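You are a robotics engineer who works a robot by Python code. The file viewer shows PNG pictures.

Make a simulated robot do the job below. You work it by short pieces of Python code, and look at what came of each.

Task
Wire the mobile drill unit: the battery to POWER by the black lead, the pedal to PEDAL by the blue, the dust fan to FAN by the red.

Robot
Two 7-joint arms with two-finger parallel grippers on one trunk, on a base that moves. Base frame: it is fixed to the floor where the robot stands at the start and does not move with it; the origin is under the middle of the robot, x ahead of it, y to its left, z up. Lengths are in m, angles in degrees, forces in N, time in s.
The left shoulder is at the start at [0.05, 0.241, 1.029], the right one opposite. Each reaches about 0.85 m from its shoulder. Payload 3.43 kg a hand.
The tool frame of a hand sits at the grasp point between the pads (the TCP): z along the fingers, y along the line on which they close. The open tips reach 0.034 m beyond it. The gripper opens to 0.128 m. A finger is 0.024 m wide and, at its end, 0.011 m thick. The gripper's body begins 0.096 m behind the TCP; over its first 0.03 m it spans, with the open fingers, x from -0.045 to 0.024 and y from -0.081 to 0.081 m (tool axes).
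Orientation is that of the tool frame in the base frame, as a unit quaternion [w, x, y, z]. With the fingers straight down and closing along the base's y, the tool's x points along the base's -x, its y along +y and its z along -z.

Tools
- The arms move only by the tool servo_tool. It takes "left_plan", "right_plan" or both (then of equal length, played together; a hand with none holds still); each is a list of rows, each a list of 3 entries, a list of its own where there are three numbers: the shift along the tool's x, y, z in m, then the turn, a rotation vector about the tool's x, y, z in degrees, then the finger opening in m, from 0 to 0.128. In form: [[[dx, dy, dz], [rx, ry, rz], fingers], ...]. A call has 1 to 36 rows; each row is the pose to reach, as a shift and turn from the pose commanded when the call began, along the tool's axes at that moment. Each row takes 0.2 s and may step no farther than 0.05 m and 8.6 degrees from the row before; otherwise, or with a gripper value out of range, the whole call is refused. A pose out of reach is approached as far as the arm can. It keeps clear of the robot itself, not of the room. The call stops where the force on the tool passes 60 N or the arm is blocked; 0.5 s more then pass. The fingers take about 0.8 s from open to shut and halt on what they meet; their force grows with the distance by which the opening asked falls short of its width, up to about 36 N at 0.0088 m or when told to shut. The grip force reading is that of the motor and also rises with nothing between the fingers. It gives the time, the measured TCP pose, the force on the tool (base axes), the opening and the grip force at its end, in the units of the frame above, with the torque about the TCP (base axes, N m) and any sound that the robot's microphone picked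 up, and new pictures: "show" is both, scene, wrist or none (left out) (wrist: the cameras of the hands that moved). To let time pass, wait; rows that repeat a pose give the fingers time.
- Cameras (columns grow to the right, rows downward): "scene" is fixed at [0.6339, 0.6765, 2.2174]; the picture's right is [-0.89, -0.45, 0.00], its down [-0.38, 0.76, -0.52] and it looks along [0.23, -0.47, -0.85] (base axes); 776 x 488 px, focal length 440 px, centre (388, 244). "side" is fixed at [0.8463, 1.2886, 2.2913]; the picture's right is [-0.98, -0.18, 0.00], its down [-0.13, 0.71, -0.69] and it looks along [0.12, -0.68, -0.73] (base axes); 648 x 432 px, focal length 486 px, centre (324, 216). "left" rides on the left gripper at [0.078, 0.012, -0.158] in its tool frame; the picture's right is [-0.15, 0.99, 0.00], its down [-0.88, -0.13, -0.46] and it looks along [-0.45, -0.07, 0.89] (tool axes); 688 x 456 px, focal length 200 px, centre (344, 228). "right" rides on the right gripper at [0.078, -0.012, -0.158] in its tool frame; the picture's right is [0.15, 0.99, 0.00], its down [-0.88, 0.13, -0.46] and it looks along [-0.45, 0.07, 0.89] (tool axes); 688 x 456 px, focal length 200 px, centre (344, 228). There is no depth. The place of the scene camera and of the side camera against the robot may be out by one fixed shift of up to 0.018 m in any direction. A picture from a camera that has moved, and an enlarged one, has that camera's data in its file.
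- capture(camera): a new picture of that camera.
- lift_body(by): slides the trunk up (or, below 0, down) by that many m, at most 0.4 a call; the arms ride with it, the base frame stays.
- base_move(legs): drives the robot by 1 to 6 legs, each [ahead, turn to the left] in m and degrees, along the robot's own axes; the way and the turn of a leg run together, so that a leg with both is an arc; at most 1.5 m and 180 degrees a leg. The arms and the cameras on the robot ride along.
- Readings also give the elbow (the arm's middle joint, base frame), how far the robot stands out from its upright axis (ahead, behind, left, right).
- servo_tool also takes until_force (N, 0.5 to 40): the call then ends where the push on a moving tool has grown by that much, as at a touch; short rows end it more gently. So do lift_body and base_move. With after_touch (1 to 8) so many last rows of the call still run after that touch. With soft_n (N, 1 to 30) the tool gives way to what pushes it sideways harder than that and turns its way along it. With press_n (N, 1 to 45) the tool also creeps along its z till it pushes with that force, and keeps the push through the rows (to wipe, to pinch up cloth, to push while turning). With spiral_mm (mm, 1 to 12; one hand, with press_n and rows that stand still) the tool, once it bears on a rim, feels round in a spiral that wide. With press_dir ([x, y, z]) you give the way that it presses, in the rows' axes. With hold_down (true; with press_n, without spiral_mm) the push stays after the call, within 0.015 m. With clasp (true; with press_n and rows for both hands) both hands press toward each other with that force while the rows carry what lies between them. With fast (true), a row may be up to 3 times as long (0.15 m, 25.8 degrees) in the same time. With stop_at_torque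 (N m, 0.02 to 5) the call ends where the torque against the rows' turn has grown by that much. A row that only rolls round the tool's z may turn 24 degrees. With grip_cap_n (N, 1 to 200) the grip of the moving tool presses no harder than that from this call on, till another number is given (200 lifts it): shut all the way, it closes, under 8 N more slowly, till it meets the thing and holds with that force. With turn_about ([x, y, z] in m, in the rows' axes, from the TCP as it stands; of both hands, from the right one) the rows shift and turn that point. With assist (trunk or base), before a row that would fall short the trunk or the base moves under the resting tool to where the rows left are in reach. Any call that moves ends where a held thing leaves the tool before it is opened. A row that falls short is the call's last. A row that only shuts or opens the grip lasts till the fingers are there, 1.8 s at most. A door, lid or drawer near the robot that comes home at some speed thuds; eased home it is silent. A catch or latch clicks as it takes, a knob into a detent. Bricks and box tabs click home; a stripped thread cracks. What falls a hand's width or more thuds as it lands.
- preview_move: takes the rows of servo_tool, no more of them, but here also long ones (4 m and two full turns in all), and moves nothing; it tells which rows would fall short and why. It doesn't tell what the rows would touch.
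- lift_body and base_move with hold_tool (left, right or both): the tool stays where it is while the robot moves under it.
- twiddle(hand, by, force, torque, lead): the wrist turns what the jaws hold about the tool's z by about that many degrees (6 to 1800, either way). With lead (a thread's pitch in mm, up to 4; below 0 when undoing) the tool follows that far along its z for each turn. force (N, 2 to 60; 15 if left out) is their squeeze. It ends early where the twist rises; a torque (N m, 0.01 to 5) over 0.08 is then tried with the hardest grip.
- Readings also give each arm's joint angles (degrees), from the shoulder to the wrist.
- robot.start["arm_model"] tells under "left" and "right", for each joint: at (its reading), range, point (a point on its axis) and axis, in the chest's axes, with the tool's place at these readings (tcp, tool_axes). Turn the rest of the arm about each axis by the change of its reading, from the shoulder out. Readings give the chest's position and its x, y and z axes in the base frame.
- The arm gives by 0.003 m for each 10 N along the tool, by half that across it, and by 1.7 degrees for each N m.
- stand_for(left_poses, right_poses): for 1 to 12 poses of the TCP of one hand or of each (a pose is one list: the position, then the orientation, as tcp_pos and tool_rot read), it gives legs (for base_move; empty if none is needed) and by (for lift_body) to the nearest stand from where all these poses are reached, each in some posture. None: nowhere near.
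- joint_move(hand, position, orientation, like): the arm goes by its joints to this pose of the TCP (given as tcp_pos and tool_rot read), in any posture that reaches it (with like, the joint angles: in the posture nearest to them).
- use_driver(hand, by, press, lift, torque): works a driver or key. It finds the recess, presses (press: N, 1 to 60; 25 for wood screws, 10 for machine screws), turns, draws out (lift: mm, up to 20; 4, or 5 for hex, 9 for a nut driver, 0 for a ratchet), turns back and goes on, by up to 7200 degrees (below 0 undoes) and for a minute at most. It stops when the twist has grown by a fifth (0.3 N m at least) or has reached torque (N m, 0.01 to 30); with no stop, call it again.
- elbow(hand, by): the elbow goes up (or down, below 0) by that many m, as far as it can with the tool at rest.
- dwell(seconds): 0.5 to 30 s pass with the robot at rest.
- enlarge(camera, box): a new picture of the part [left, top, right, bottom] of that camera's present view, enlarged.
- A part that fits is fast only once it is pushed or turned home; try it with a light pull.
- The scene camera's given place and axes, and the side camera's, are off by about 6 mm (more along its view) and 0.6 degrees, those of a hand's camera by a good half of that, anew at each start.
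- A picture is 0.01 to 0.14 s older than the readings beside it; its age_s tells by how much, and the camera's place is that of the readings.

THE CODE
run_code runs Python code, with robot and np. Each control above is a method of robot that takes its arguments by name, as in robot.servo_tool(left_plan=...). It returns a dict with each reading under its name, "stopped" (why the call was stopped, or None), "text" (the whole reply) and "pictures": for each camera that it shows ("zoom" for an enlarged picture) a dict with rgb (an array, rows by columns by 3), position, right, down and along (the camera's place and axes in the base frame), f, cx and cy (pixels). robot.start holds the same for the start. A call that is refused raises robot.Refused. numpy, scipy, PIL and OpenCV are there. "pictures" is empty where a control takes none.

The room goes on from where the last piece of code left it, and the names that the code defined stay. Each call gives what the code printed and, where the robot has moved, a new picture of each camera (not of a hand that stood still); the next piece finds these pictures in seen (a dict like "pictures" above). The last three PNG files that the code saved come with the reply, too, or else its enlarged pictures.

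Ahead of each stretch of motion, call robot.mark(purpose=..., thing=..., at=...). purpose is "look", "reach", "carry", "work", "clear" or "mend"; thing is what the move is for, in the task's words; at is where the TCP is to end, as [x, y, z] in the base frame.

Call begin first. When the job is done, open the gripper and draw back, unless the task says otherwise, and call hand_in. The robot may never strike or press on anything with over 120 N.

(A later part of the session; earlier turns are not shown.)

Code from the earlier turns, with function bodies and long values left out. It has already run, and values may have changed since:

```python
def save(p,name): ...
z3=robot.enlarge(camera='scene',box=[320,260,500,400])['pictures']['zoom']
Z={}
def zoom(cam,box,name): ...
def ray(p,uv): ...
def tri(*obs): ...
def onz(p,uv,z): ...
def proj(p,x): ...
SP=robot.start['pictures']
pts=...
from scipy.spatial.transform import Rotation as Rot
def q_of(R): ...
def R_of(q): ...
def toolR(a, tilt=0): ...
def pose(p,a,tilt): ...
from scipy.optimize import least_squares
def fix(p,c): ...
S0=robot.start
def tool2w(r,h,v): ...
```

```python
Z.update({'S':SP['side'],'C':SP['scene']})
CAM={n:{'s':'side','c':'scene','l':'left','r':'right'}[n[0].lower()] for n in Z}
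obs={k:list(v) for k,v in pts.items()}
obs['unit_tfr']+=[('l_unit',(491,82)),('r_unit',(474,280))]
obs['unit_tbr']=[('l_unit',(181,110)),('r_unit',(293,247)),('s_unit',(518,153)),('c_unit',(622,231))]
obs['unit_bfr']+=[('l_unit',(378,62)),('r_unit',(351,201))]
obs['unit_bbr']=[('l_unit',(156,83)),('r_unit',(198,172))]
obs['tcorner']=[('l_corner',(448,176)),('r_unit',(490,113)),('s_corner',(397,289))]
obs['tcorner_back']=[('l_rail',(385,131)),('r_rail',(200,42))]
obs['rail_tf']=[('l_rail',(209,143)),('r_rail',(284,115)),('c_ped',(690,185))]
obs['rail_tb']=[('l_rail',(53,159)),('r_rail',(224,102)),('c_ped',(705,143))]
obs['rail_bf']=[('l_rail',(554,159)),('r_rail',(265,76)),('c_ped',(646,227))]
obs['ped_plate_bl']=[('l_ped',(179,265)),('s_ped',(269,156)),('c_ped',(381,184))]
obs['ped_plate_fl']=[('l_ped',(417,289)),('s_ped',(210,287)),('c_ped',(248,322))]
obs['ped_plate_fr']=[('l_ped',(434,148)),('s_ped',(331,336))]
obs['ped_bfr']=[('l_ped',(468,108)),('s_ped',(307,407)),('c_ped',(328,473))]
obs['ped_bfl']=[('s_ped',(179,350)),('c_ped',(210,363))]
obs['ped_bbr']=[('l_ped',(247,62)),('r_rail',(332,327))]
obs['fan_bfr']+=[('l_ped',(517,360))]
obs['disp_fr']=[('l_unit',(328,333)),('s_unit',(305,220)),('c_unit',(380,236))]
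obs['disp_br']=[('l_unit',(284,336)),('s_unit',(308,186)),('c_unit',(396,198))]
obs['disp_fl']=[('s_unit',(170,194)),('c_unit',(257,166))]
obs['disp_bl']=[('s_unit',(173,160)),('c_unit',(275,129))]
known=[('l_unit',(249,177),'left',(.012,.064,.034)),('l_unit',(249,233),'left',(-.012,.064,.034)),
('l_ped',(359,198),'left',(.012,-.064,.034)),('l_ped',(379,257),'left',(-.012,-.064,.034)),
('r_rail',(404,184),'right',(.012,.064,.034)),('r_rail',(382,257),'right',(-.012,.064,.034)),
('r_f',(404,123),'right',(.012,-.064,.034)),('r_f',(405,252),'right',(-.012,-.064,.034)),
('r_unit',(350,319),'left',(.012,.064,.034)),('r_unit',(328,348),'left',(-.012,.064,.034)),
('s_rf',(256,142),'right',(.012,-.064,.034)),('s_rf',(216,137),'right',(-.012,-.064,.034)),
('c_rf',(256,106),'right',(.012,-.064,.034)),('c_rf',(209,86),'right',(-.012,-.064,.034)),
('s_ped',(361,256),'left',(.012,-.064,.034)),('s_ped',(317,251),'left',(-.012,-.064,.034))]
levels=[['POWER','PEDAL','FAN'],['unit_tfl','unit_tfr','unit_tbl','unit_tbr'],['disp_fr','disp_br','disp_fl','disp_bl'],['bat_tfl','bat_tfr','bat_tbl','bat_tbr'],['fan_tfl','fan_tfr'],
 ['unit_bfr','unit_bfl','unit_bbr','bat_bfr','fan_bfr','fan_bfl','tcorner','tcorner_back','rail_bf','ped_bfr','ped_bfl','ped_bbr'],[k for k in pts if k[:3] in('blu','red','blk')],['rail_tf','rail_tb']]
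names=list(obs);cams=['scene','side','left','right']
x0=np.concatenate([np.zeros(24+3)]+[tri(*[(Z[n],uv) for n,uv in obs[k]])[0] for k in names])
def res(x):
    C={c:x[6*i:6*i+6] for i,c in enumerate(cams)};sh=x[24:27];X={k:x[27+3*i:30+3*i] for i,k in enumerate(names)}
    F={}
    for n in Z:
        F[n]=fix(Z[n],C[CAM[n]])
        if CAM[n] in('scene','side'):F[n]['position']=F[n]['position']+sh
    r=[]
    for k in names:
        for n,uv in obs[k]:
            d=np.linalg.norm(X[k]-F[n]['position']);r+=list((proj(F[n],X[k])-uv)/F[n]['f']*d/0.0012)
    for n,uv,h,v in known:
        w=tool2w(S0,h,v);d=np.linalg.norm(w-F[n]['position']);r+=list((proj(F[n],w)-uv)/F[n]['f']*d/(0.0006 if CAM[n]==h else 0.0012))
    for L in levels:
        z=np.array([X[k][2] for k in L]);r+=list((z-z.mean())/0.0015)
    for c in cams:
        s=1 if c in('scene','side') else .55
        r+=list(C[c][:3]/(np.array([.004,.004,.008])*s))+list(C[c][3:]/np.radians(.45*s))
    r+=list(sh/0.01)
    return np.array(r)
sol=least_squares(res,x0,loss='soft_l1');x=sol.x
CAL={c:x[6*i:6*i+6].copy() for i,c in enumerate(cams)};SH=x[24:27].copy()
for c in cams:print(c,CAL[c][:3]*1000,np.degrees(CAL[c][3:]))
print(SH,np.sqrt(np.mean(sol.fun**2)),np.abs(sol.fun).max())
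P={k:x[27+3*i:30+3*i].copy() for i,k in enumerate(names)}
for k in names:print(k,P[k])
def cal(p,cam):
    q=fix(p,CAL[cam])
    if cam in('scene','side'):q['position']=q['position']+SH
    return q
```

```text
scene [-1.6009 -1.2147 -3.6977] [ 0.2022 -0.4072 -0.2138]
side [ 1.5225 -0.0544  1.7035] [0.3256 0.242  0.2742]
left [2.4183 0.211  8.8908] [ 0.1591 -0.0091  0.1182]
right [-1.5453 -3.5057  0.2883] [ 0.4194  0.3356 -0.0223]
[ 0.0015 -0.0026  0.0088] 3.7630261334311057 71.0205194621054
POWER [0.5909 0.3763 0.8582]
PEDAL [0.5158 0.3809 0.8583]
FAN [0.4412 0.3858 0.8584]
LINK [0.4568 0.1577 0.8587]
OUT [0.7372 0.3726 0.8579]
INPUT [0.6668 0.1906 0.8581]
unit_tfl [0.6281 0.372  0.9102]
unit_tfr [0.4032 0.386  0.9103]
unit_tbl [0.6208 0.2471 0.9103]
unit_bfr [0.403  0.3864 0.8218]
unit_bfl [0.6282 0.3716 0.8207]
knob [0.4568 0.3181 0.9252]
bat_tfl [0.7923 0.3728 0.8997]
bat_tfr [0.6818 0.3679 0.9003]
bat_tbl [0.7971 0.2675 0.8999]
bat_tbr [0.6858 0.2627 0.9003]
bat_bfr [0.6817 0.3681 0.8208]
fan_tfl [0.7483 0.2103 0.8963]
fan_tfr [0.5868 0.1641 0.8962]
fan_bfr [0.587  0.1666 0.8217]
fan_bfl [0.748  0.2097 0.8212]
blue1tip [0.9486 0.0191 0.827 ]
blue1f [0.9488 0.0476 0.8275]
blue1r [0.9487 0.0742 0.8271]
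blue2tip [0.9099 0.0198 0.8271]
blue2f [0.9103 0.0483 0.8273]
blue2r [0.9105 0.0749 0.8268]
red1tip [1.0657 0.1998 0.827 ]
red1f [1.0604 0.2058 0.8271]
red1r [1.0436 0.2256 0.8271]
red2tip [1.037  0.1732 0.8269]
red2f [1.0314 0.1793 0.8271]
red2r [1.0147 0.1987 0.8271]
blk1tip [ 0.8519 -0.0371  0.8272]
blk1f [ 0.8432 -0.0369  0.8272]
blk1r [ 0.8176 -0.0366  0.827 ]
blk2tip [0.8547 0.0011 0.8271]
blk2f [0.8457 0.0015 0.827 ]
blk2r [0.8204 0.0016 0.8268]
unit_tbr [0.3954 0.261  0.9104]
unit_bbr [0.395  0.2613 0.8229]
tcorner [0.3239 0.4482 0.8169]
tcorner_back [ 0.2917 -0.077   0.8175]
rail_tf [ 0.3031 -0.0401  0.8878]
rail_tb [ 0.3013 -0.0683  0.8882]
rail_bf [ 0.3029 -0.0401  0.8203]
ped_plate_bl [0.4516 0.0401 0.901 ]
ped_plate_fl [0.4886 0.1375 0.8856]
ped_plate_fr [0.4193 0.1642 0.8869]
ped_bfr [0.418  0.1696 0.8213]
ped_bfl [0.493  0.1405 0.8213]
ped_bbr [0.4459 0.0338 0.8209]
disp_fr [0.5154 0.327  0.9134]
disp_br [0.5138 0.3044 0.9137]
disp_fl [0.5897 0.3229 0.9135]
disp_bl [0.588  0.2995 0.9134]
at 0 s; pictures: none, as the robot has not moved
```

```python
for k in names:
    for n,uv in obs[k]:
        e=proj(cal(Z[n],CAM[n]),P[k])-uv
        if np.abs(e).max()>3.5: print(k,n,e)
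for n,uv,h,v in known: print(n,proj(cal(Z[n],CAM[n]),tool2w(S0,h,v))-uv)
```

```text
fan_bfl s_bat [1.0316 3.5361]
fan_bfl c_bat [-0.4658 -3.9215]
ped_bbr l_ped [ -0.4405 129.3696]
ped_bbr r_rail [ 1.5884 -9.4694]
l_unit [-0.8909 -0.7027]
l_unit [-0.3326  2.5513]
l_ped [ 0.7712 -1.9089]
l_ped [0.8286 0.1351]
r_rail [-0.4316 -2.0601]
r_rail [-2.884   2.1878]
r_f [ 1.3753 -1.7001]
r_f [-1.6844  1.7788]
r_unit [ 1.4901 -0.3534]
r_unit [-0.1046  1.804 ]
s_rf [ 0.0568 -0.4569]
s_rf [0.6132 0.0038]
c_rf [0.5514 0.5339]
c_rf [-0.6223  1.1427]
s_ped [-0.887  0.788]
s_ped [0.9149 0.2809]
at 0 s; pictures: none, as the robot has not moved
```

```python
del obs['ped_bbr'];levels[5].remove('ped_bbr');names=list(obs)
x0=np.concatenate([x[:27]]+[P[k] for k in names])
sol=least_squares(res,x0,loss='soft_l1');x=sol.x
CAL={c:x[6*i:6*i+6].copy() for i,c in enumerate(cams)};SH=x[24:27].copy()
for c in cams:print(c,CAL[c][:3]*1000,np.degrees(CAL[c][3:]))
print(SH,np.sqrt(np.mean(sol.fun**2)),np.abs(sol.fun).max())
P={k:x[27+3*i:30+3*i].copy() for i,k in enumerate(names)}
for k in names:print(k,P[k],end='; ')
cs,cc=cal(SP['side'],'side'),cal(SP['scene'],'scene')
print();print('far corner',onz(cs,(288,318),0.82),onz(cc,(296,347),0.82),'rail far',onz(cs,(323,205),0.888),'leg',onz(cs,(307,408),0),onz(cc,(332,404),0))
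cz=cal(Z['c_cross'],'scene')
red=[(258,45),(243,80),(238,130),(243,200),(258,280),(285,355),(320,412),(360,433),(400,418),(417,370),(407,305),(387,258),(335,163),(314,105),(312,65),(327,28)]
redw=np.array([onz(cz,u,0.822) for u in red]);print(redw[:,:2].round(3).tolist(),np.linalg.norm(np.diff(redw,axis=0),axis=1).sum())
z3c=cal(z3,'scene')
bl=[(308,112),(285,127),(255,168),(222,220),(200,263),(192,297),(203,318),(225,323),(250,303),(270,250),(282,195),(298,155),(320,134),(341,128)]
blw=np.array([onz(z3c,u,0.822) for u in bl]);print(blw[:,:2].round(3).tolist(),np.linalg.norm(np.diff(blw,axis=0),axis=1).sum())
bk=[(482,75),(495,100),(530,125),(580,140),(630,155),(662,172),(672,188),(660,197),(640,197),(580,177),(520,146),(480,122),(465,105)]
bkw=np.array([onz(z3c,u,0.822) for u in bk]);print(bkw[:,:2].round(3).tolist(),np.linalg.norm(np.diff(bkw,axis=0),axis=1).sum())
print('fan back',onz(z3c,(466,139),0.896),onz(z3c,(643,170),0.896))
print('handle',tri((cal(Z['s_bat'],'side'),(231,205)),(cal(Z['c_bat'],'scene'),(210,287))))
AM=robot.start['arm_model']
def fk(h,q):
    m=AM[h];T=np.eye(4);pts_=[]
    for i in range(7):
        a=np.array(m['axis'][i]);a=a/np.linalg.norm(a);p=np.array(m['point'][i])
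        pts_.append(T[:3,:3]@p+T[:3,3])
        Ri=Rot.from_rotvec(a*np.radians(q[i]-m['at'][i])).as_matrix();Ti=np.eye(4);Ti[:3,:3]=Ri;Ti[:3,3]=p-Ri@p;T=T@Ti
    return T[:3,:3]@np.array(m['tcp'])+T[:3,3],T[:3,:3]@np.array(m['tool_axes']).T,pts_
for h in('left','right'):
    for e in (2,10,20,30,45,60):
        q=list(AM[h]['at']);q[3]=e;_,_,pp=fk(h,q);print(h,e,round(np.linalg.norm(pp[5]-pp[1]),3),end=' | ')
```

```text
scene [-1.5412 -1.2131 -3.7149] [ 0.2059 -0.4064 -0.2072]
side [ 1.4502 -0.0403  1.655 ] [0.3287 0.2447 0.2807]
left [2.4448 0.2656 9.0622] [ 0.1814 -0.016   0.1297]
right [-1.4111 -3.7826  0.0955] [ 0.3431  0.2974 -0.0515]
[ 0.0015 -0.0025  0.0088] 0.48107268474040693 2.457465123888891
POWER [0.591  0.3762 0.8581]; PEDAL [0.5159 0.3809 0.8582]; FAN [0.4413 0.3858 0.8582]; LINK [0.4569 0.1577 0.8586]; OUT [0.7373 0.3725 0.8578]; INPUT [0.6669 0.1905 0.858 ]; unit_tfl [0.6281 0.372  0.9102]; unit_tfr [0.4032 0.386  0.9103]; unit_tbl [0.6209 0.2471 0.9102]; unit_bfr [0.4031 0.3864 0.8217]; unit_bfl [0.6283 0.3715 0.8206]; knob [0.4569 0.3181 0.9251]; bat_tfl [0.7924 0.3727 0.8996]; bat_tfr [0.6819 0.3679 0.9002]; bat_tbl [0.7972 0.2674 0.8998]; bat_tbr [0.6859 0.2626 0.9002]; bat_bfr [0.6818 0.368  0.8206]; fan_tfl [0.7484 0.2102 0.8962]; fan_tfr [0.5869 0.1641 0.8961]; fan_bfr [0.587  0.1666 0.8215]; fan_bfl [0.7481 0.2096 0.821 ]; blue1tip [0.9487 0.019  0.8269]; blue1f [0.9489 0.0475 0.8274]; blue1r [0.9488 0.0741 0.827 ]; blue2tip [0.91   0.0197 0.827 ]; blue2f [0.9103 0.0482 0.8272]; blue2r [0.9105 0.0748 0.8267]; red1tip [1.0658 0.1997 0.8269]; red1f [1.0606 0.2057 0.827 ]; red1r [1.0437 0.2256 0.8271]; red2tip [1.0371 0.1731 0.8269]; red2f [1.0315 0.1792 0.827 ]; red2r [1.0148 0.1986 0.827 ]; blk1tip [ 0.852  -0.0372  0.8271]; blk1f [ 0.8433 -0.037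   0.8271]; blk1r [ 0.8177 -0.0367  0.8269]; blk2tip [0.8548 0.001  0.827 ]; blk2f [0.8458 0.0014 0.8269]; blk2r [0.8204 0.0015 0.8267]; unit_tbr [0.3955 0.261  0.9104]; unit_bbr [0.3951 0.2613 0.8228]; tcorner [0.324  0.4482 0.8167]; tcorner_back [ 0.2917 -0.077   0.8173]; rail_tf [ 0.3031 -0.0401  0.8877]; rail_tb [ 0.3013 -0.0683  0.8881]; rail_bf [ 0.3029 -0.0402  0.8202]; ped_plate_bl [0.4516 0.04   0.9008]; ped_plate_fl [0.4886 0.1375 0.8854]; ped_plate_fr [0.4193 0.1642 0.8868]; ped_bfr [0.418  0.1695 0.8211]; ped_bfl [0.493  0.1404 0.8211]; disp_fr [0.5155 0.327  0.9132]; disp_br [0.5139 0.3043 0.9136]; disp_fl [0.5897 0.3228 0.9133]; disp_bl [0.5881 0.2994 0.9133]; 
far corner [1.1274 0.3978 0.82  ] [1.1272 0.3922 0.82  ] rail far [ 1.0903 -0.1094  0.888 ] leg [1.0857 0.373  0.    ] [1.0988 0.388  0.    ]
[[1.038, 0.232], [1.036, 0.253], [1.023, 0.28], [1.001, 0.313], [0.972, 0.347], [0.939, 0.376], [0.908, 0.393], [0.884, 0.393], [0.869, 0.377], [0.873, 0.351], [0.894, 0.323], [0.916, 0.306], [0.967, 0.272], [0.993, 0.248], [1.006, 0.228], [1.009, 0.205]] 0.4933693611565895
[[0.95, 0.08], [0.963, 0.105], [0.969, 0.158], [0.972, 0.221], [0.969, 0.269], [0.96, 0.301], [0.941, 0.314], [0.92, 0.309], [0.908, 0.282], [0.916, 0.227], [0.932, 0.172], [0.937, 0.127], [0.928, 0.096], [0.912, 0.081]] 0.5126324225071051
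[[0.809, -0.038], [0.786, -0.018], [0.744, -0.008], [0.693, -0.015], [0.642, -0.023], [0.608, -0.02], [0.593, -0.008], [0.6, 0.006], [0.618, 0.015], [0.678, 0.022], [0.744, 0.018], [0.79, 0.012], [0.811, 0.001]] 0.462047346311864
fan back [0.7866 0.0689 0.896 ] [0.6259 0.023  0.896 ]
handle (array([0.7405, 0.3147, 0.9289]), [0.9, 0.9])
left 2 0.611 | left 10 0.611 | left 20 0.608 | left 30 0.6 | left 45 0.579 | left 60 0.548 | right 2 0.611 | right 10 0.611 | right 20 0.608 | right 30 0.6 | right 45 0.579 | right 60 0.548 |
at 0 s; pictures: none, as the robot has not moved
```

```python
zoom('left',[520,60,688,400],'l_cab');zoom('right',[540,180,688,400],'r_cab');zoom('side',[520,290,648,430],'s_legs')
cl,cr=cal(SP['left'],'left'),cal(SP['right'],'right')
print('wheel',onz(cs,(565,404),0.1),onz(cs,(563,416),0.0))
print('knee R',tri((cr,(340,125)),(cl,(218,90))),'knee L',tri((cr,(409,136)),(cl,(298,76))))
print('leg top',[onz(cal(Z['s_corner'],'side'),u,0.76) for u in[(225,282),(325,300)]])
```

```text
wheel [-0.0844  0.1953  0.1   ] [-0.1078  0.2068  0.    ]
knee R (array([ 0.2037, -0.1256,  0.4172]), [2.1, 2.1]) knee L (array([0.2062, 0.1215, 0.4379]), [6.7, 6.7])
leg top [array([0.3986, 0.4289, 0.76  ]), array([0.3442, 0.4305, 0.76  ])]
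at 0 s; pictures: l_cab.png, r_cab.png, s_legs.png
```

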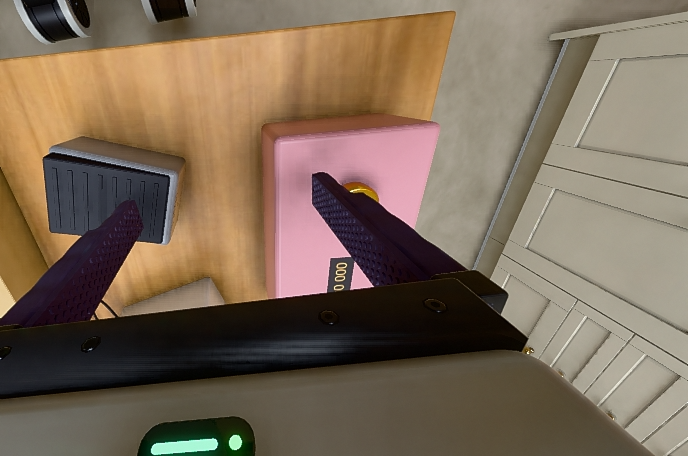

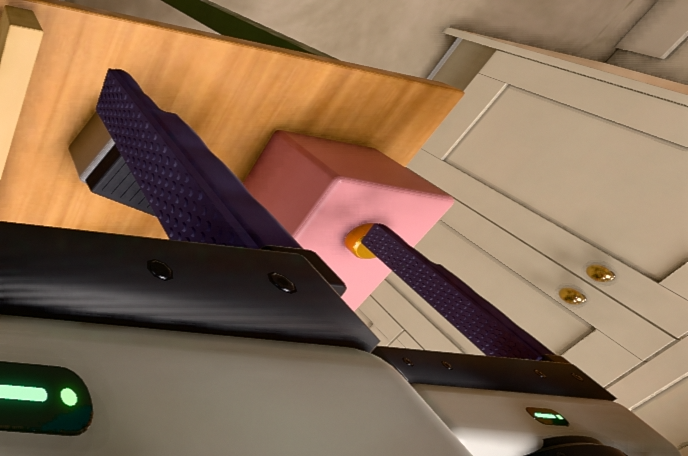

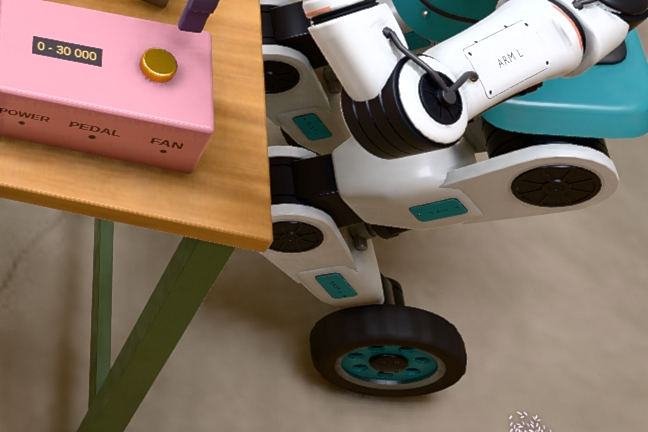

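```python
lc,rc=cal(Z['l_cab'],'left'),cal(Z['r_cab'],'right')
print(onz(lc,(551,36),0),onz(rc,(445,30),0),onz(lc,(485,236),0),tri((lc,(615,61)),(rc,(505,84))),tri((lc,(571,149)),(rc,(446,162))),tri((lc,(599,35)),(rc,(497,49))))
ZT=0.8205
def unit(v): v=np.array(v,float);return v/np.linalg.norm(v)
def nrm(a,b): d=unit((P[b]-P[a])[:2]);n=np.array([-d[1],d[0],0]);return n if n[1]>0 else -n
N={'POWER':nrm('unit_tfr','unit_tfl'),'OUT':nrm('bat_tfr','bat_tfl'),'INPUT':nrm('fan_tfr','fan_tfl'),'LINK':nrm('ped_plate_fr','ped_plate_fl')}
N['PEDAL']=N['FAN']=N['POWER'];print(N)
def plan_rows(p0,R0,wps,step=0.045,astep=8.0):
    # wps: list of (pos,R,opening); straight pieces
    rows=[];p,R=np.array(p0),R0
    for (p1,R1,g) in wps:
        rv=Rot.from_matrix(R.T@R1).as_rotvec();n=max(1,int(np.ceil(max(np.linalg.norm(p1-p)/step,np.degrees(np.linalg.norm(rv))/astep))))
        for i in range(1,n+1):
            pp=p+(p1-p)*i/n;RR=R@Rot.from_rotvec(rv*i/n).as_matrix()
            rows.append([(R0.T@(pp-p0)).tolist(),np.degrees(Rot.from_matrix(R0.T@RR).as_rotvec()).tolist(),g])
        p,R=np.array(p1),R1
    return rows
def Rz(d): return Rot.from_euler('z',d,degrees=True).as_matrix()
def tcpG(G,a,t): R=toolR(a,t);return np.array(G)-R[:,2]*0.0305,R
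def test(stand,lift,seq,h='left'):
    p0=np.array(S0[h+'_tcp_pos']);R0=R_of(S0[h+'_tool_rot']);W=[]
    for p,R in seq:
        W.append((Rz(-stand[2])@(p-np.array([stand[0],stand[1],lift])),Rz(-stand[2])@R,0.03))
    r=robot.preview_move(**{h+'_plan':plan_rows(p0,R0,W,step=5,astep=500)});return r['text']
t=10
def G(k): a=unit((P[k+'f']-P[k+'r'])[:2]);a=np.append(a,0);return tcpG(P[k+'f']-a*0.0155,a,t)
def Sk(k,d): return tcpG(P[k]+N[k]*(0.0155+d),-N[k],t)
for st,lift,nm,seq in [((.6,.75,-120),.08,'blk2',[G('blk2')]),((.6,.75,-90),.1,'OUT',[Sk('OUT',.03),Sk('OUT',0)]),((.6,.75,-90),.1,'POWER',[Sk('POWER',.03),Sk('POWER',0)]),
  ((.6,.75,-105),.1,'blue',[G('blue1'),G('blue2'),Sk('LINK',.04),Sk('LINK',0),Sk('PEDAL',.04),Sk('PEDAL',0)]),((.6,.75,-105),.1,'red',[G('red1'),G('red2'),Sk('INPUT',.02),Sk('INPUT',0),Sk('FAN',.03),Sk('FAN',0)])]:
    print(nm,test(st,lift,seq))
```

```text
[0.3618 1.3683 0.    ] [0.3704 1.3753 0.    ] [1.1679 1.3676 0.    ] (array([0.4473, 1.3145, 0.2532]), [1.9, 1.9]) (array([0.6498, 1.1828, 0.3469]), [5.0, 5.0]) (array([0.377 , 1.3341, 0.174 ]), [2.9, 2.9])
{'POWER': array([0.0624, 0.998 , 0.    ]), 'OUT': array([-0.0438,  0.999 ,  0.    ]), 'INPUT': array([-0.2746,  0.9616,  0.    ]), 'LINK': array([0.36 , 0.933, 0.   ]), 'PEDAL': array([0.0624, 0.998 , 0.    ]), 'FAN': array([0.0624, 0.998 , 0.    ])}
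blk2 every row is in reach
OUT every row is in reach
POWER left hand would fall short: row 1, 2 (row 1: the arm would meet the other arm; short by 0.025 m and 1.0 degrees; the last pose is in reach with the trunk moved by 0.05 m; with assist the robot looks for a place from which the rows are in reach)
blue left hand would fall short: row 5, 6 (row 5: the arm would meet the other arm; short by 0.049 m and 3.0 degrees; the last pose is in reach with the trunk moved by 0.05 m; with assist the robot looks for a place from which the rows are in reach)
red left hand would fall short: row 5, 6 (row 5: the arm would meet the other arm; short by 0.063 m and 4.0 degrees; another posture of the arm reaches the last pose; with assist the robot looks for a place from which the rows are in reach)
at 0 s; pictures: scene, side
```

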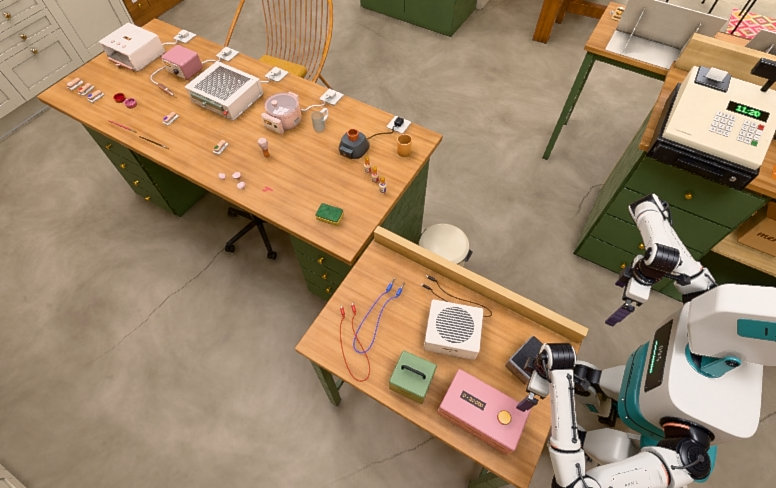

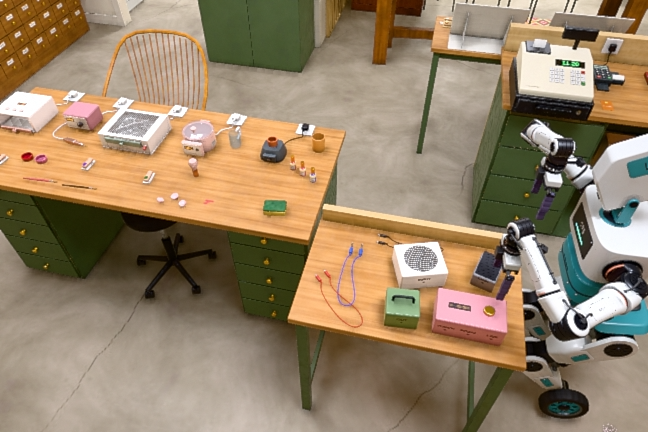

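```python
def test(stand,lift,seq,park=(0.30,-0.36,1.03)):
    h='left';p0=np.array(S0[h+'_tcp_pos']);R0=R_of(S0[h+'_tool_rot']);W=[]
    for p,R in seq:
        W.append((Rz(-stand[2])@(p-np.array([stand[0],stand[1],lift])),Rz(-stand[2])@R,0.03))
    L=plan_rows(p0,R0,[(p0,R0,.03)]+W,step=5,astep=500)
    pr=np.array(S0['right_tcp_pos']);Rr=R_of(S0['right_tool_rot'])
    r=robot.preview_move(left_plan=L,right_plan=plan_rows(pr,Rr,[(np.array(park),Rr,.03)]*len(L),step=5,astep=500));return r['text'][:260]
def up(pr,dz): return pr[0]+np.array([0,0,dz]),pr[1]
for st,lift in [((.6,.75,-115),.08),((.6,.73,-112),.08),((.62,.72,-110),.08)]:
    print(st,'blk2',test(st,lift,[up(G('blk2'),.1),G('blk2')]))
for st,lift in [((.6,.74,-100),.08),((.6,.74,-95),.08),((.6,.74,-105),.08),((.62,.72,-95),.08)]:
    print(st)
    print('  blk',test(st,lift,[up(Sk('OUT',.08),.08),Sk('OUT',.03),Sk('OUT',0),up(Sk('OUT',0),.1),tcpG([.84,.06,.827],[0,-1],t),up(Sk('POWER',.05),.1),Sk('POWER',.03),Sk('POWER',0)]))
    print('  blue',test(st,lift,[G('blue2'),up(Sk('LINK',.04),.1),Sk('LINK',0),G('blue1'),up(Sk('PEDAL',.06),.1),Sk('PEDAL',.04),Sk('PEDAL',0)]))
    print('  red',test(st,lift,[G('red2'),up(Sk('INPUT',.02),.1),Sk('INPUT',0),G('red1'),up(Sk('FAN',.05),.1),Sk('FAN',.03),Sk('FAN',0)]))
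```

```text
(0.6, 0.75, -115) blk2 every row is in reach
(0.6, 0.73, -112) blk2 every row is in reach
(0.62, 0.72, -110) blk2 every row is in reach
(0.6, 0.74, -100)
  blk left hand would fall short: row 2, 3 (row 2: joint 4 at its end (1 is at the shoulder); short by 0.036 m and 3.0 degrees; another posture of the arm reaches the last pose; with assist the robot looks for a place from which the rows are in reach)
  blue every row is in reach
  red every row is in reach
(0.6, 0.74, -95)
  blk left hand would fall short: row 2, 3 (row 2: the arm would meet the robot's body; short by 0.023 m and 1.0 degrees; another posture of the arm reaches the last pose; with assist the robot looks for a place from which the rows are in reach)
  blue every row is in reach
  red every row is in reach
(0.6, 0.74, -105)
  blk left hand would fall short: row 2, 3, 4, 5 (row 2: joint 4 at its end (1 is at the shoulder); short by 0.053 m and 5.0 degrees; another posture of the arm reaches the last pose; with assist the robot looks for a place from which the rows are in reach)
  blue every row is in reach
  red every row is in reach
(0.62, 0.72, -95)
  blk left hand would fall short: row 2, 3 (row 2: the arm would meet the robot's body; short by 0.042 m and 2.0 degrees; the last pose is in reach with the trunk moved by 0.05 m; with assist the robot looks for a place from which the rows are in reach)
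  blue left hand would fall short: row 6, 7 (row 6: the arm would meet the robot's body; short by 0.017 m and 0.0 degrees; the last pose is in reach with the trunk moved by 0.05 m; with assist the robot looks for a place from which the rows are in reach)
  red every row is in reach
at 0 s; pictures: scene, side
```

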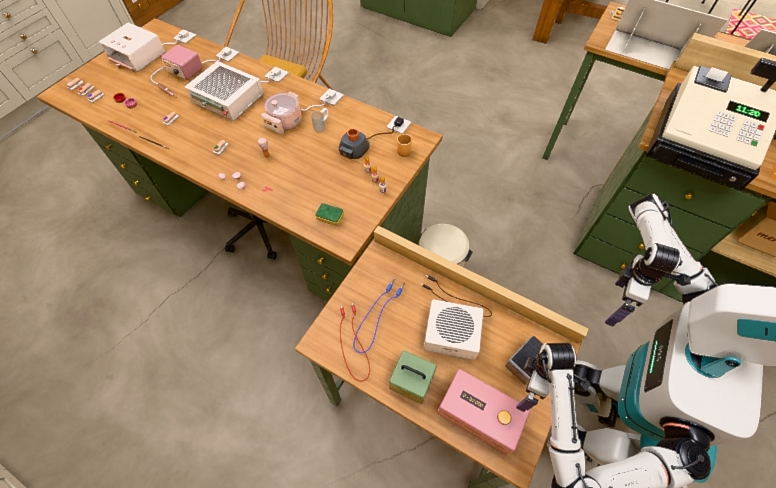

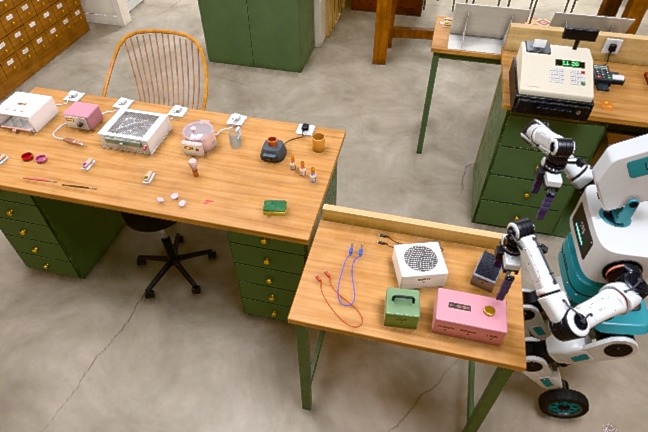

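```python
def short(s): return 'ok' if 'every row' in s else s[27:130]
for c,lift in [((.62,.77),.10),((.65,.77),.10),((.62,.77),.14),((.62,.79),.12)]:
    print(c,lift)
    for hd in(-118,-125): print('  pick',hd,short(test(c+(hd,),lift,[up(G('blk2'),.1),G('blk2')])))
    for hd in (-90,-98):
        st=c+(hd,)
        print('  ',hd,'out',short(test(st,lift,[up(Sk('OUT',.06),.06),Sk('OUT',.03),Sk('OUT',0),up(Sk('OUT',0),.1)])))
        print('  ',hd,'pow',short(test(st,lift,[tcpG([.84,.07,.827],[0,-1],t),up(Sk('POWER',.05),.1),Sk('POWER',.03),Sk('POWER',0)])))
        print('  ',hd,'blue',short(test(st,lift,[G('blue2'),up(Sk('LINK',.04),.1),Sk('LINK',0),G('blue1'),up(Sk('PEDAL',.06),.1),Sk('PEDAL',.04),Sk('PEDAL',0)])))
        print('  ',hd,'red',short(test(st,lift,[G('red2'),up(Sk('INPUT',.02),.1),Sk('INPUT',0),G('red1'),up(Sk('FAN',.05),.1),Sk('FAN',.03),Sk('FAN',0)])))
```

```text
(0.62, 0.77) 0.1
  pick -118  row 2 (row 2: the arm is stretched; short by 0.004 m and 1.0 degrees; the last pose is in reach with t
  pick -125 ok
   -90 out ok
   -90 pow ok
   -90 blue  row 3, 4, 5 (row 3: the arm would meet the robot's body; short by 0.031 m and 1.0 degrees; another pos
   -90 red  row 6, 7, 8 (row 6: the arm would meet the robot's body; short by 0.011 m and 1.0 degrees; no clear po
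   -98 out ok
   -98 pow ok
   -98 blue ok
   -98 red ok
(0.65, 0.77) 0.1
  pick -118  row 2, 3 (row 2: joint 4 at its end (1 is at the shoulder); short by 0.006 m and 2.0 degrees; no clear
  pick -125 ok
   -90 out ok
   -90 pow ok
   -90 blue  row 3, 4, 5 (row 3: the arm would meet the robot's body; short by 0.075 m and 3.0 degrees; another pos
   -90 red  row 6, 7, 8 (row 6: the arm would meet the robot's body; short by 0.043 m and 3.0 degrees; no clear po
   -98 out ok
   -98 pow ok
   -98 blue  row 4 (row 4: the arm would meet the robot's body; short by 0.078 m and 0.0 degrees; another posture o
   -98 red ok
(0.62, 0.77) 0.14
  pick -118  row 3 (row 3: the arm is stretched; short by 0.045 m and 0.0 degrees; the last pose is in reach with t
  pick -125 ok
   -90 out ok
   -90 pow ok
   -90 blue  row 2, 3, 4, 5 (row 2: the arm is stretched; short by 0.007 m and 0.0 degrees; another posture of the 
   -90 red  row 6, 7, 8 (row 6: the arm would meet the robot's body; short by 0.009 m and 1.0 degrees; no clear po
   -98 out ok
   -98 pow ok
   -98 blue ok
   -98 red ok
(0.62, 0.79) 0.12
  pick -118  row 2, 3 (row 2: joint 4 at its end (1 is at the shoulder); short by 0.027 m and 7.0 degrees; no clear
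  pick -125 ok
   -90 out ok
   -90 pow  row 2 (row 2: the arm is stretched; short by 0.02 m and 1.0 degrees; another posture of the arm reache
   -90 blue  row 2, 3, 4, 5 (row 2: the arm is stretched; short by 0.031 m and 1.0 degrees; another posture of the 
   -90 red  row 6, 7, 8 (row 6: the arm would meet the robot's body; short by 0.006 m and 0.0 degrees; no clear po
   -98 out ok
   -98 pow ok
   -98 blue  row 4 (row 4: the arm would meet the robot's body; short by 0.036 m and 0.0 degrees; another posture o
   -98 red ok
at 0 s; pictures: scene, side
```

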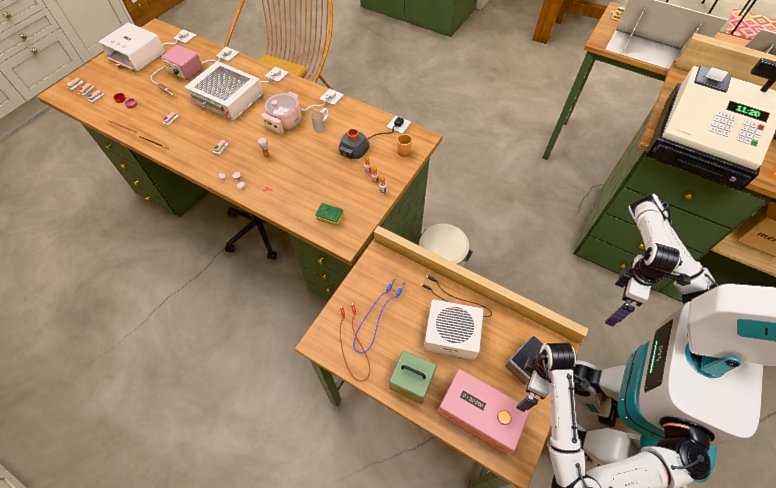

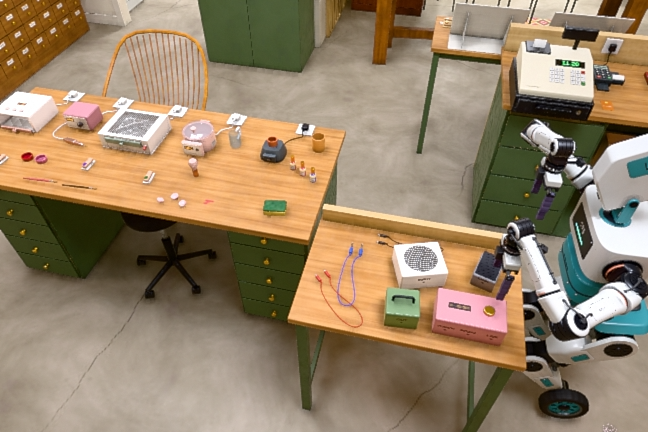

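```python
robot.mark(purpose='reach',thing='black lead',at=[0.83,0.0,0.857])
r=robot.lift_body(by=0.10);print(r['text'])
r=robot.base_move(legs=[[0,88],[0.385,0],[0.53,-88]]);print(r['text'])
```

```text
clock: 1.8
left_tcp_pos: [0.4285, 0.2143, 1.0793]
left_tool_rot: [0.001, -0.001, 1.0, 0.0]
left_wrist_force: [0.3, 0.6, 0.2]
left_wrist_torque: [0.02, 0.01, 0.0]
left_gripper_width: 0.128
left_finger_force: 0.0
left_joint angles: [102.0, 43.4, -70.7, 99.8, 104.5, -115.2, 61.2]
left_elbow: [0.2828, 0.4421, 1.1827]
right_tcp_pos: [0.2885, -0.101, 1.1664]
right_tool_rot: [0.0, 0.001, 1.0, 0.0]
right_wrist_force: [-0.8, -0.5, -0.1]
right_wrist_torque: [0.02, -0.04, 0.0]
right_gripper_width: 0.1279
right_finger_force: 0.0
right_joint angles: [116.5, 27.2, -63.4, 108.4, -51.6, 115.3, -84.0]
right_elbow: [0.3003, -0.3657, 1.259]
trunk travel left (down, up): [-0.3, 0.101]
robot x, y, heading: [0.0001, -0.0024, -0.4]
stands out: [0.475, 0.28, 0.51, 0.434]
chest position: [0.0005, -0.0004, 1.1264]
chest axes: [[1.0, 0.0, -0.0001], [0.0, 1.0, 0.0], [0.0001, 0.0, 1.0]]
clock: 12.2
left_tcp_pos: [0.7714, 0.9242, 1.08]
left_tool_rot: [0.001, -0.001, 1.0, 0.0]
left_wrist_force: [-0.4, -0.1, -0.7]
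left_wrist_torque: [0.04, -0.03, 0.02]
left_gripper_width: 0.128
left_finger_force: 0.0
left_joint angles: [102.0, 43.4, -70.6, 99.9, 104.5, -115.3, 61.3]
left_elbow: [0.6277, 1.151, 1.1839]
right_tcp_pos: [0.6318, 0.6091, 1.1659]
right_tool_rot: [0.001, 0.001, 1.0, 0.0]
right_wrist_force: [0.9, 0.6, 0.4]
right_wrist_torque: [-0.03, 0.0, 0.01]
right_gripper_width: 0.1279
right_finger_force: 0.1
right_joint angles: [116.6, 27.1, -63.3, 108.2, -51.6, 115.5, -84.0]
right_elbow: [0.6434, 0.3435, 1.2637]
trunk travel left (down, up): [-0.298, 0.103]
robot x, y, heading: [0.346, 0.7068, -0.1]
stands out: [0.474, 0.28, 0.51, 0.433]
chest position: [0.344, 0.7098, 1.1273]
chest axes: [[1.0, 0.0002, 0.0001], [-0.0002, 1.0, 0.0], [-0.0001, 0.0, 1.0]]
cut short: leg 3
at 12 s; pictures: scene, right, left, side
```

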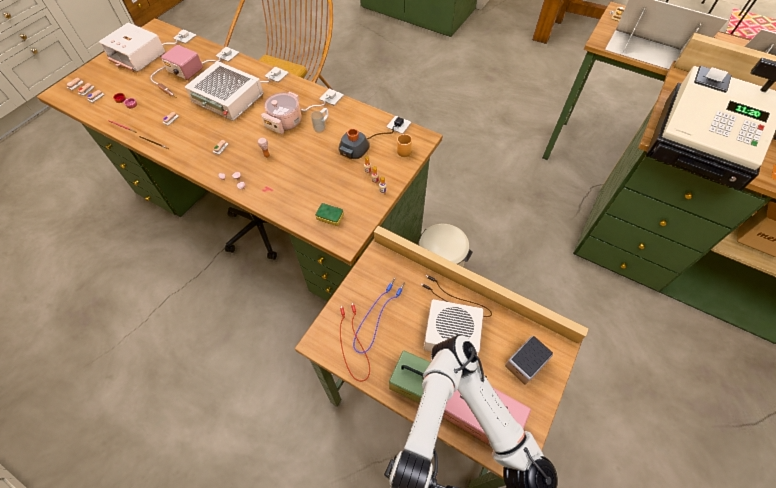

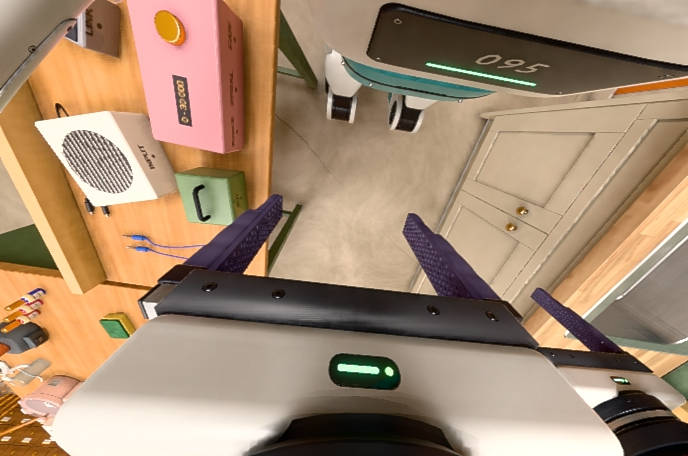

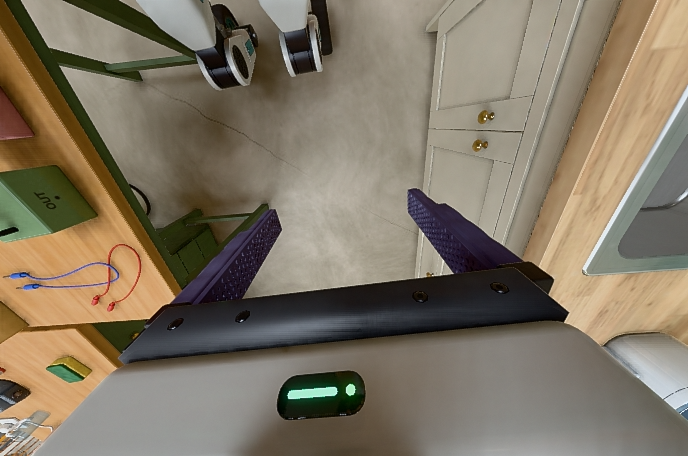

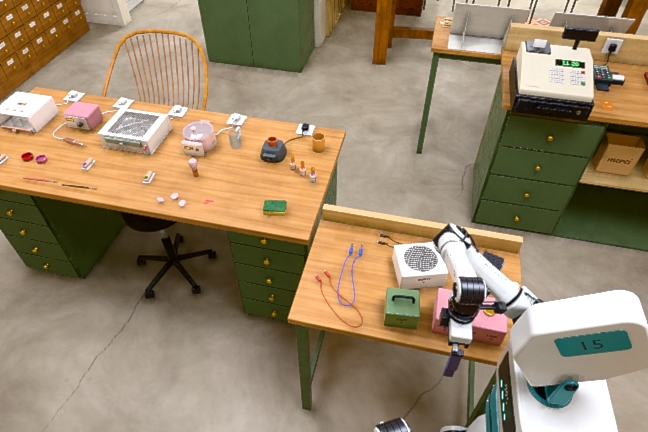

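```python
print(r['stopped'])
S1=r
zoom('right',[170,10,285,160],'r1_unit');zoom('right',[130,135,250,230],'r1_bat');zoom('left',[0,165,160,320],'l1_bat')
```

```text
None
at 12 s; pictures: r1_unit.png, r1_bat.png, l1_bat.png
```

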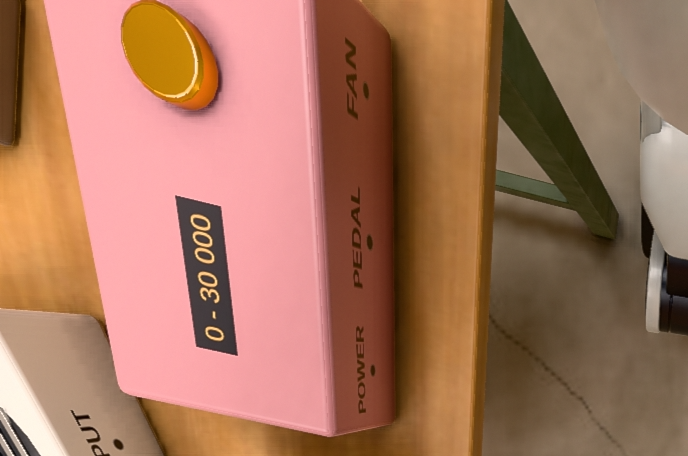

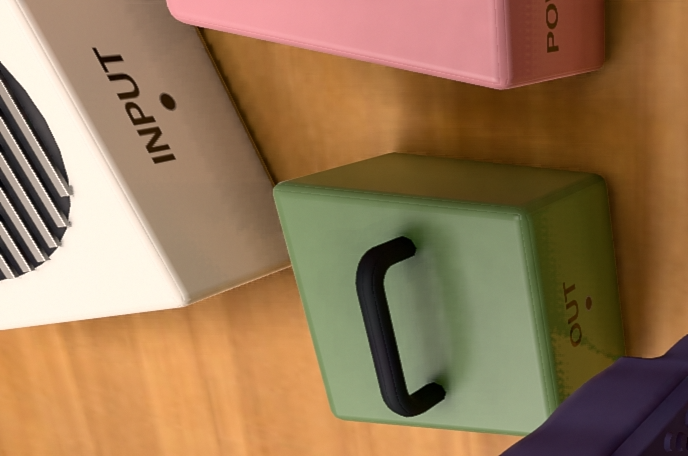

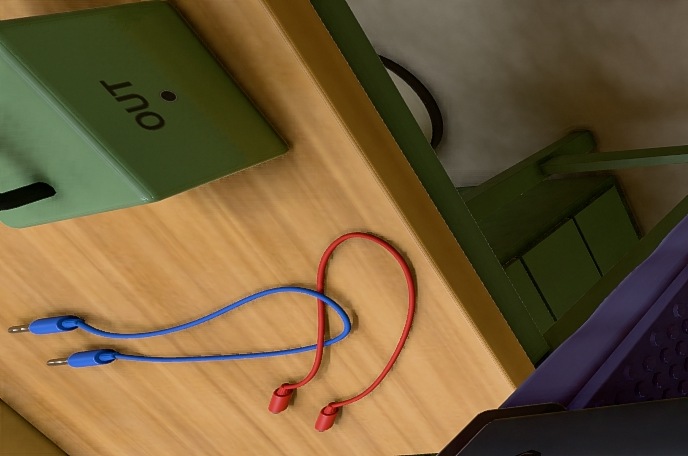

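```python
CAM={n:{'s':'side','c':'scene','l':'left','r':'right'}[n[0].lower()] for n in Z}
new={'FAN':[('r1_unit',(366,90.5))],'PEDAL':[('r1_unit',(369.5,242.5))],'POWER':[('r1_unit',(373,371))],
'INPUT':[('r1_bat',(167.5,101))],'OUT':[('r1_bat',(589,303)),('l1_bat',(168.5,96))],
'disp_br':[('r1_unit',(175,196))],'disp_fr':[('r1_unit',(220,206))],'disp_fl':[('r1_unit',(238,355))],'disp_bl':[('r1_unit',(196,347))],
'blue2tip':[('l1_bat',(9,330))],'blue1tip':[('l1_bat',(47,363))]}
for k,v in new.items():
    for n,uv in v: print(k,n,proj(cal(Z[n],CAM[n]),P[k])-uv)
    obs[k]+=v
def refit(show=()):
    global x,CAL,SH,P,names,CAM
    CAM={n:{'s':'side','c':'scene','l':'left','r':'right'}[n[0].lower()] for n in Z}
    names=list(obs)
    x0=np.concatenate([x[:27]]+[P[k] if k in P else tri(*[(cal(Z[n],CAM[n]),uv) for n,uv in obs[k]])[0] for k in names])
    sol=least_squares(res,x0,loss='soft_l1');x=sol.x
    CAL={c:x[6*i:6*i+6].copy() for i,c in enumerate(cams)};SH=x[24:27].copy()
    P={k:x[27+3*i:30+3*i].copy() for i,k in enumerate(names)}
    for c in cams:print(c,CAL[c][:3]*1000,np.degrees(CAL[c][3:]))
    print(SH,np.sqrt(np.mean(sol.fun**2)),np.abs(sol.fun).max())
    for k in show:print(k,P[k],end='; ')
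refit(['POWER','PEDAL','FAN','OUT','INPUT','LINK','blk2f','blk2r','unit_bfl','bat_bfr'])
r=robot.base_move(legs=[[0.255,4],[0,-117]]);print(r['text'])
```

```text
FAN r1_unit [-3.5215 -5.6088]
PEDAL r1_unit [-3.5725 -4.9273]
POWER r1_unit [-3.7846 -4.097 ]
INPUT r1_bat [-6.8115 -6.0144]
OUT r1_bat [-5.8786 -4.6287]
OUT l1_bat [-0.0075 -3.0691]
disp_br r1_unit [-4.6635 -6.5018]
disp_fr r1_unit [-4.7903 -4.8868]
disp_fl r1_unit [-4.8903 -3.7393]
disp_bl r1_unit [-4.3996 -5.3664]
blue2tip l1_bat [-0.4726 -2.738 ]
blue1tip l1_bat [-0.0058 -2.6098]
scene [-1.1049 -1.3344 -3.4933] [ 0.1551 -0.404  -0.1632]
side [0.8034 0.0332 0.447 ] [0.2718 0.2612 0.3102]
left [2.2086 0.3292 9.1908] [0.2    0.0508 0.2156]
right [-0.985  -3.2171 -0.954 ] [ 0.4763  0.2007 -0.0086]
[ 0.0032 -0.0019  0.0123] 0.4822337429362977 2.3926833378657975
POWER [0.5919 0.3772 0.8578]; PEDAL [0.5167 0.3818 0.858 ]; FAN [0.4417 0.3867 0.858 ]; OUT [0.7385 0.3739 0.8583]; INPUT [0.6679 0.191  0.8579]; LINK [0.4573 0.1581 0.8581]; blk2f [0.8471 0.0011 0.8261]; blk2r [0.8217 0.0012 0.8259]; unit_bfl [0.6293 0.3722 0.8197]; bat_bfr [0.6829 0.3686 0.8197]; clock: 19.2
left_tcp_pos: [0.6195, 0.2401, 1.0805]
left_tool_rot: [0.0, 0.839, 0.544, 0.0]
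left_wrist_force: [-0.7, -0.9, 0.0]
left_wrist_torque: [0.04, 0.01, 0.03]
left_gripper_width: 0.128
left_finger_force: 0.0
left_joint angles: [102.0, 43.3, -70.5, 99.9, 104.5, -115.3, 61.4]
left_elbow: [0.8867, 0.2782, 1.1809]
right_tcp_pos: [0.3891, 0.4967, 1.1661]
right_tool_rot: [0.0, 0.84, 0.543, 0.0]
right_wrist_force: [-0.1, -0.4, 0.9]
right_wrist_torque: [-0.03, -0.03, 0.0]
right_gripper_width: 0.1279
right_finger_force: 0.1
right_joint angles: [116.5, 27.1, -63.3, 108.2, -51.6, 115.5, -84.0]
right_elbow: [0.142, 0.5951, 1.2623]
trunk travel left (down, up): [-0.298, 0.103]
robot x, y, heading: [0.598, 0.7224, -113.9]
stands out: [0.474, 0.28, 0.51, 0.434]
chest position: [0.5999, 0.7175, 1.1271]
chest axes: [[-0.4104, -0.9119, 0.0], [0.9119, -0.4104, 0.0001], [-0.0001, 0.0, 1.0]]
at 19 s; pictures: scene, right, left, side
```

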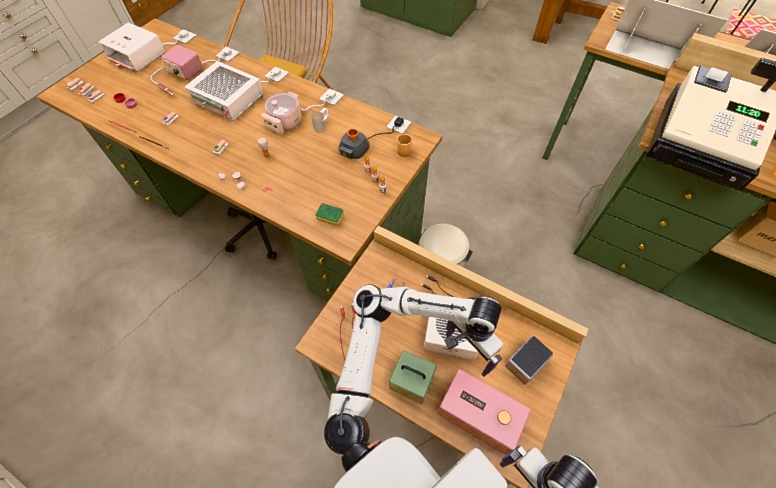

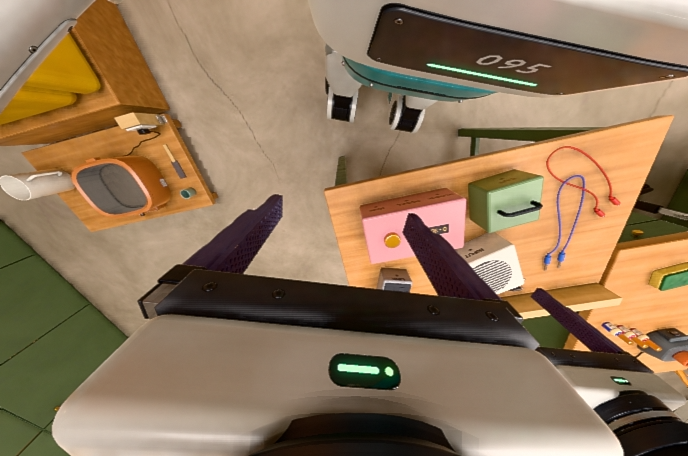

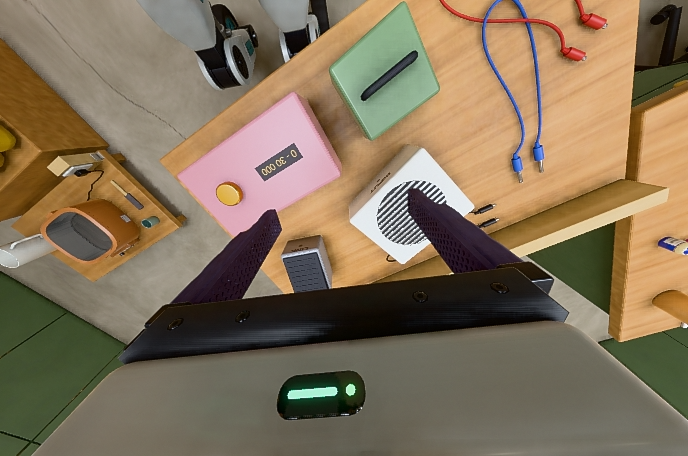

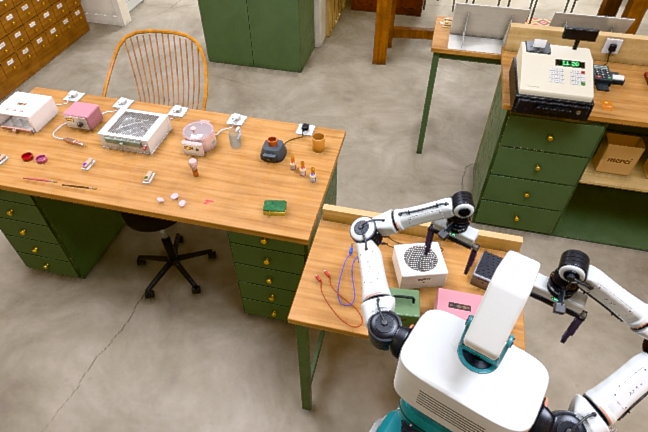

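```python
S2=r
zoom('left',[240,120,400,226],'l2_mid');zoom('left',[455,135,575,235],'l2_plugs');zoom('left',[455,0,625,90],'l2_red')
for n,ks in [('l2_mid',['disp_fr','disp_br','disp_fl','disp_bl','INPUT']),('l2_plugs',['blue1tip','blue2tip','blk1tip','blk2tip','blk2f','blk2r','blk1f','blk1r']),('l2_red',['red1tip','red2tip','red1f','red1r','red2f','red2r'])]:
    print(n,{k:proj(cal(Z[n],'left'),P[k]).round(1).tolist() for k in ks})
```

```text
l2_mid {'disp_fr': [64.8, 209.7], 'disp_br': [105.6, 265.4], 'disp_fl': [234.6, 98.0], 'disp_bl': [274.3, 161.6], 'INPUT': [596.8, 263.6]}
l2_plugs {'blue1tip': [471.6, 176.2], 'blue2tip': [377.5, 222.1], 'blk1tip': [274.0, 384.8], 'blk2tip': [260.0, 319.1], 'blk2f': [240.0, 328.2], 'blk2r': [185.3, 354.9], 'blk1f': [255.3, 393.3], 'blk1r': [201.6, 418.2]}
l2_red {'red1tip': [622.1, 110.6], 'red2tip': [538.6, 241.3], 'red1f': [605.2, 102.4], 'red1r': [549.4, 74.0], 'red2f': [521.7, 234.1], 'red2r': [468.3, 209.9]}
at 19 s; pictures: l2_mid.png, l2_plugs.png, l2_red.png
```

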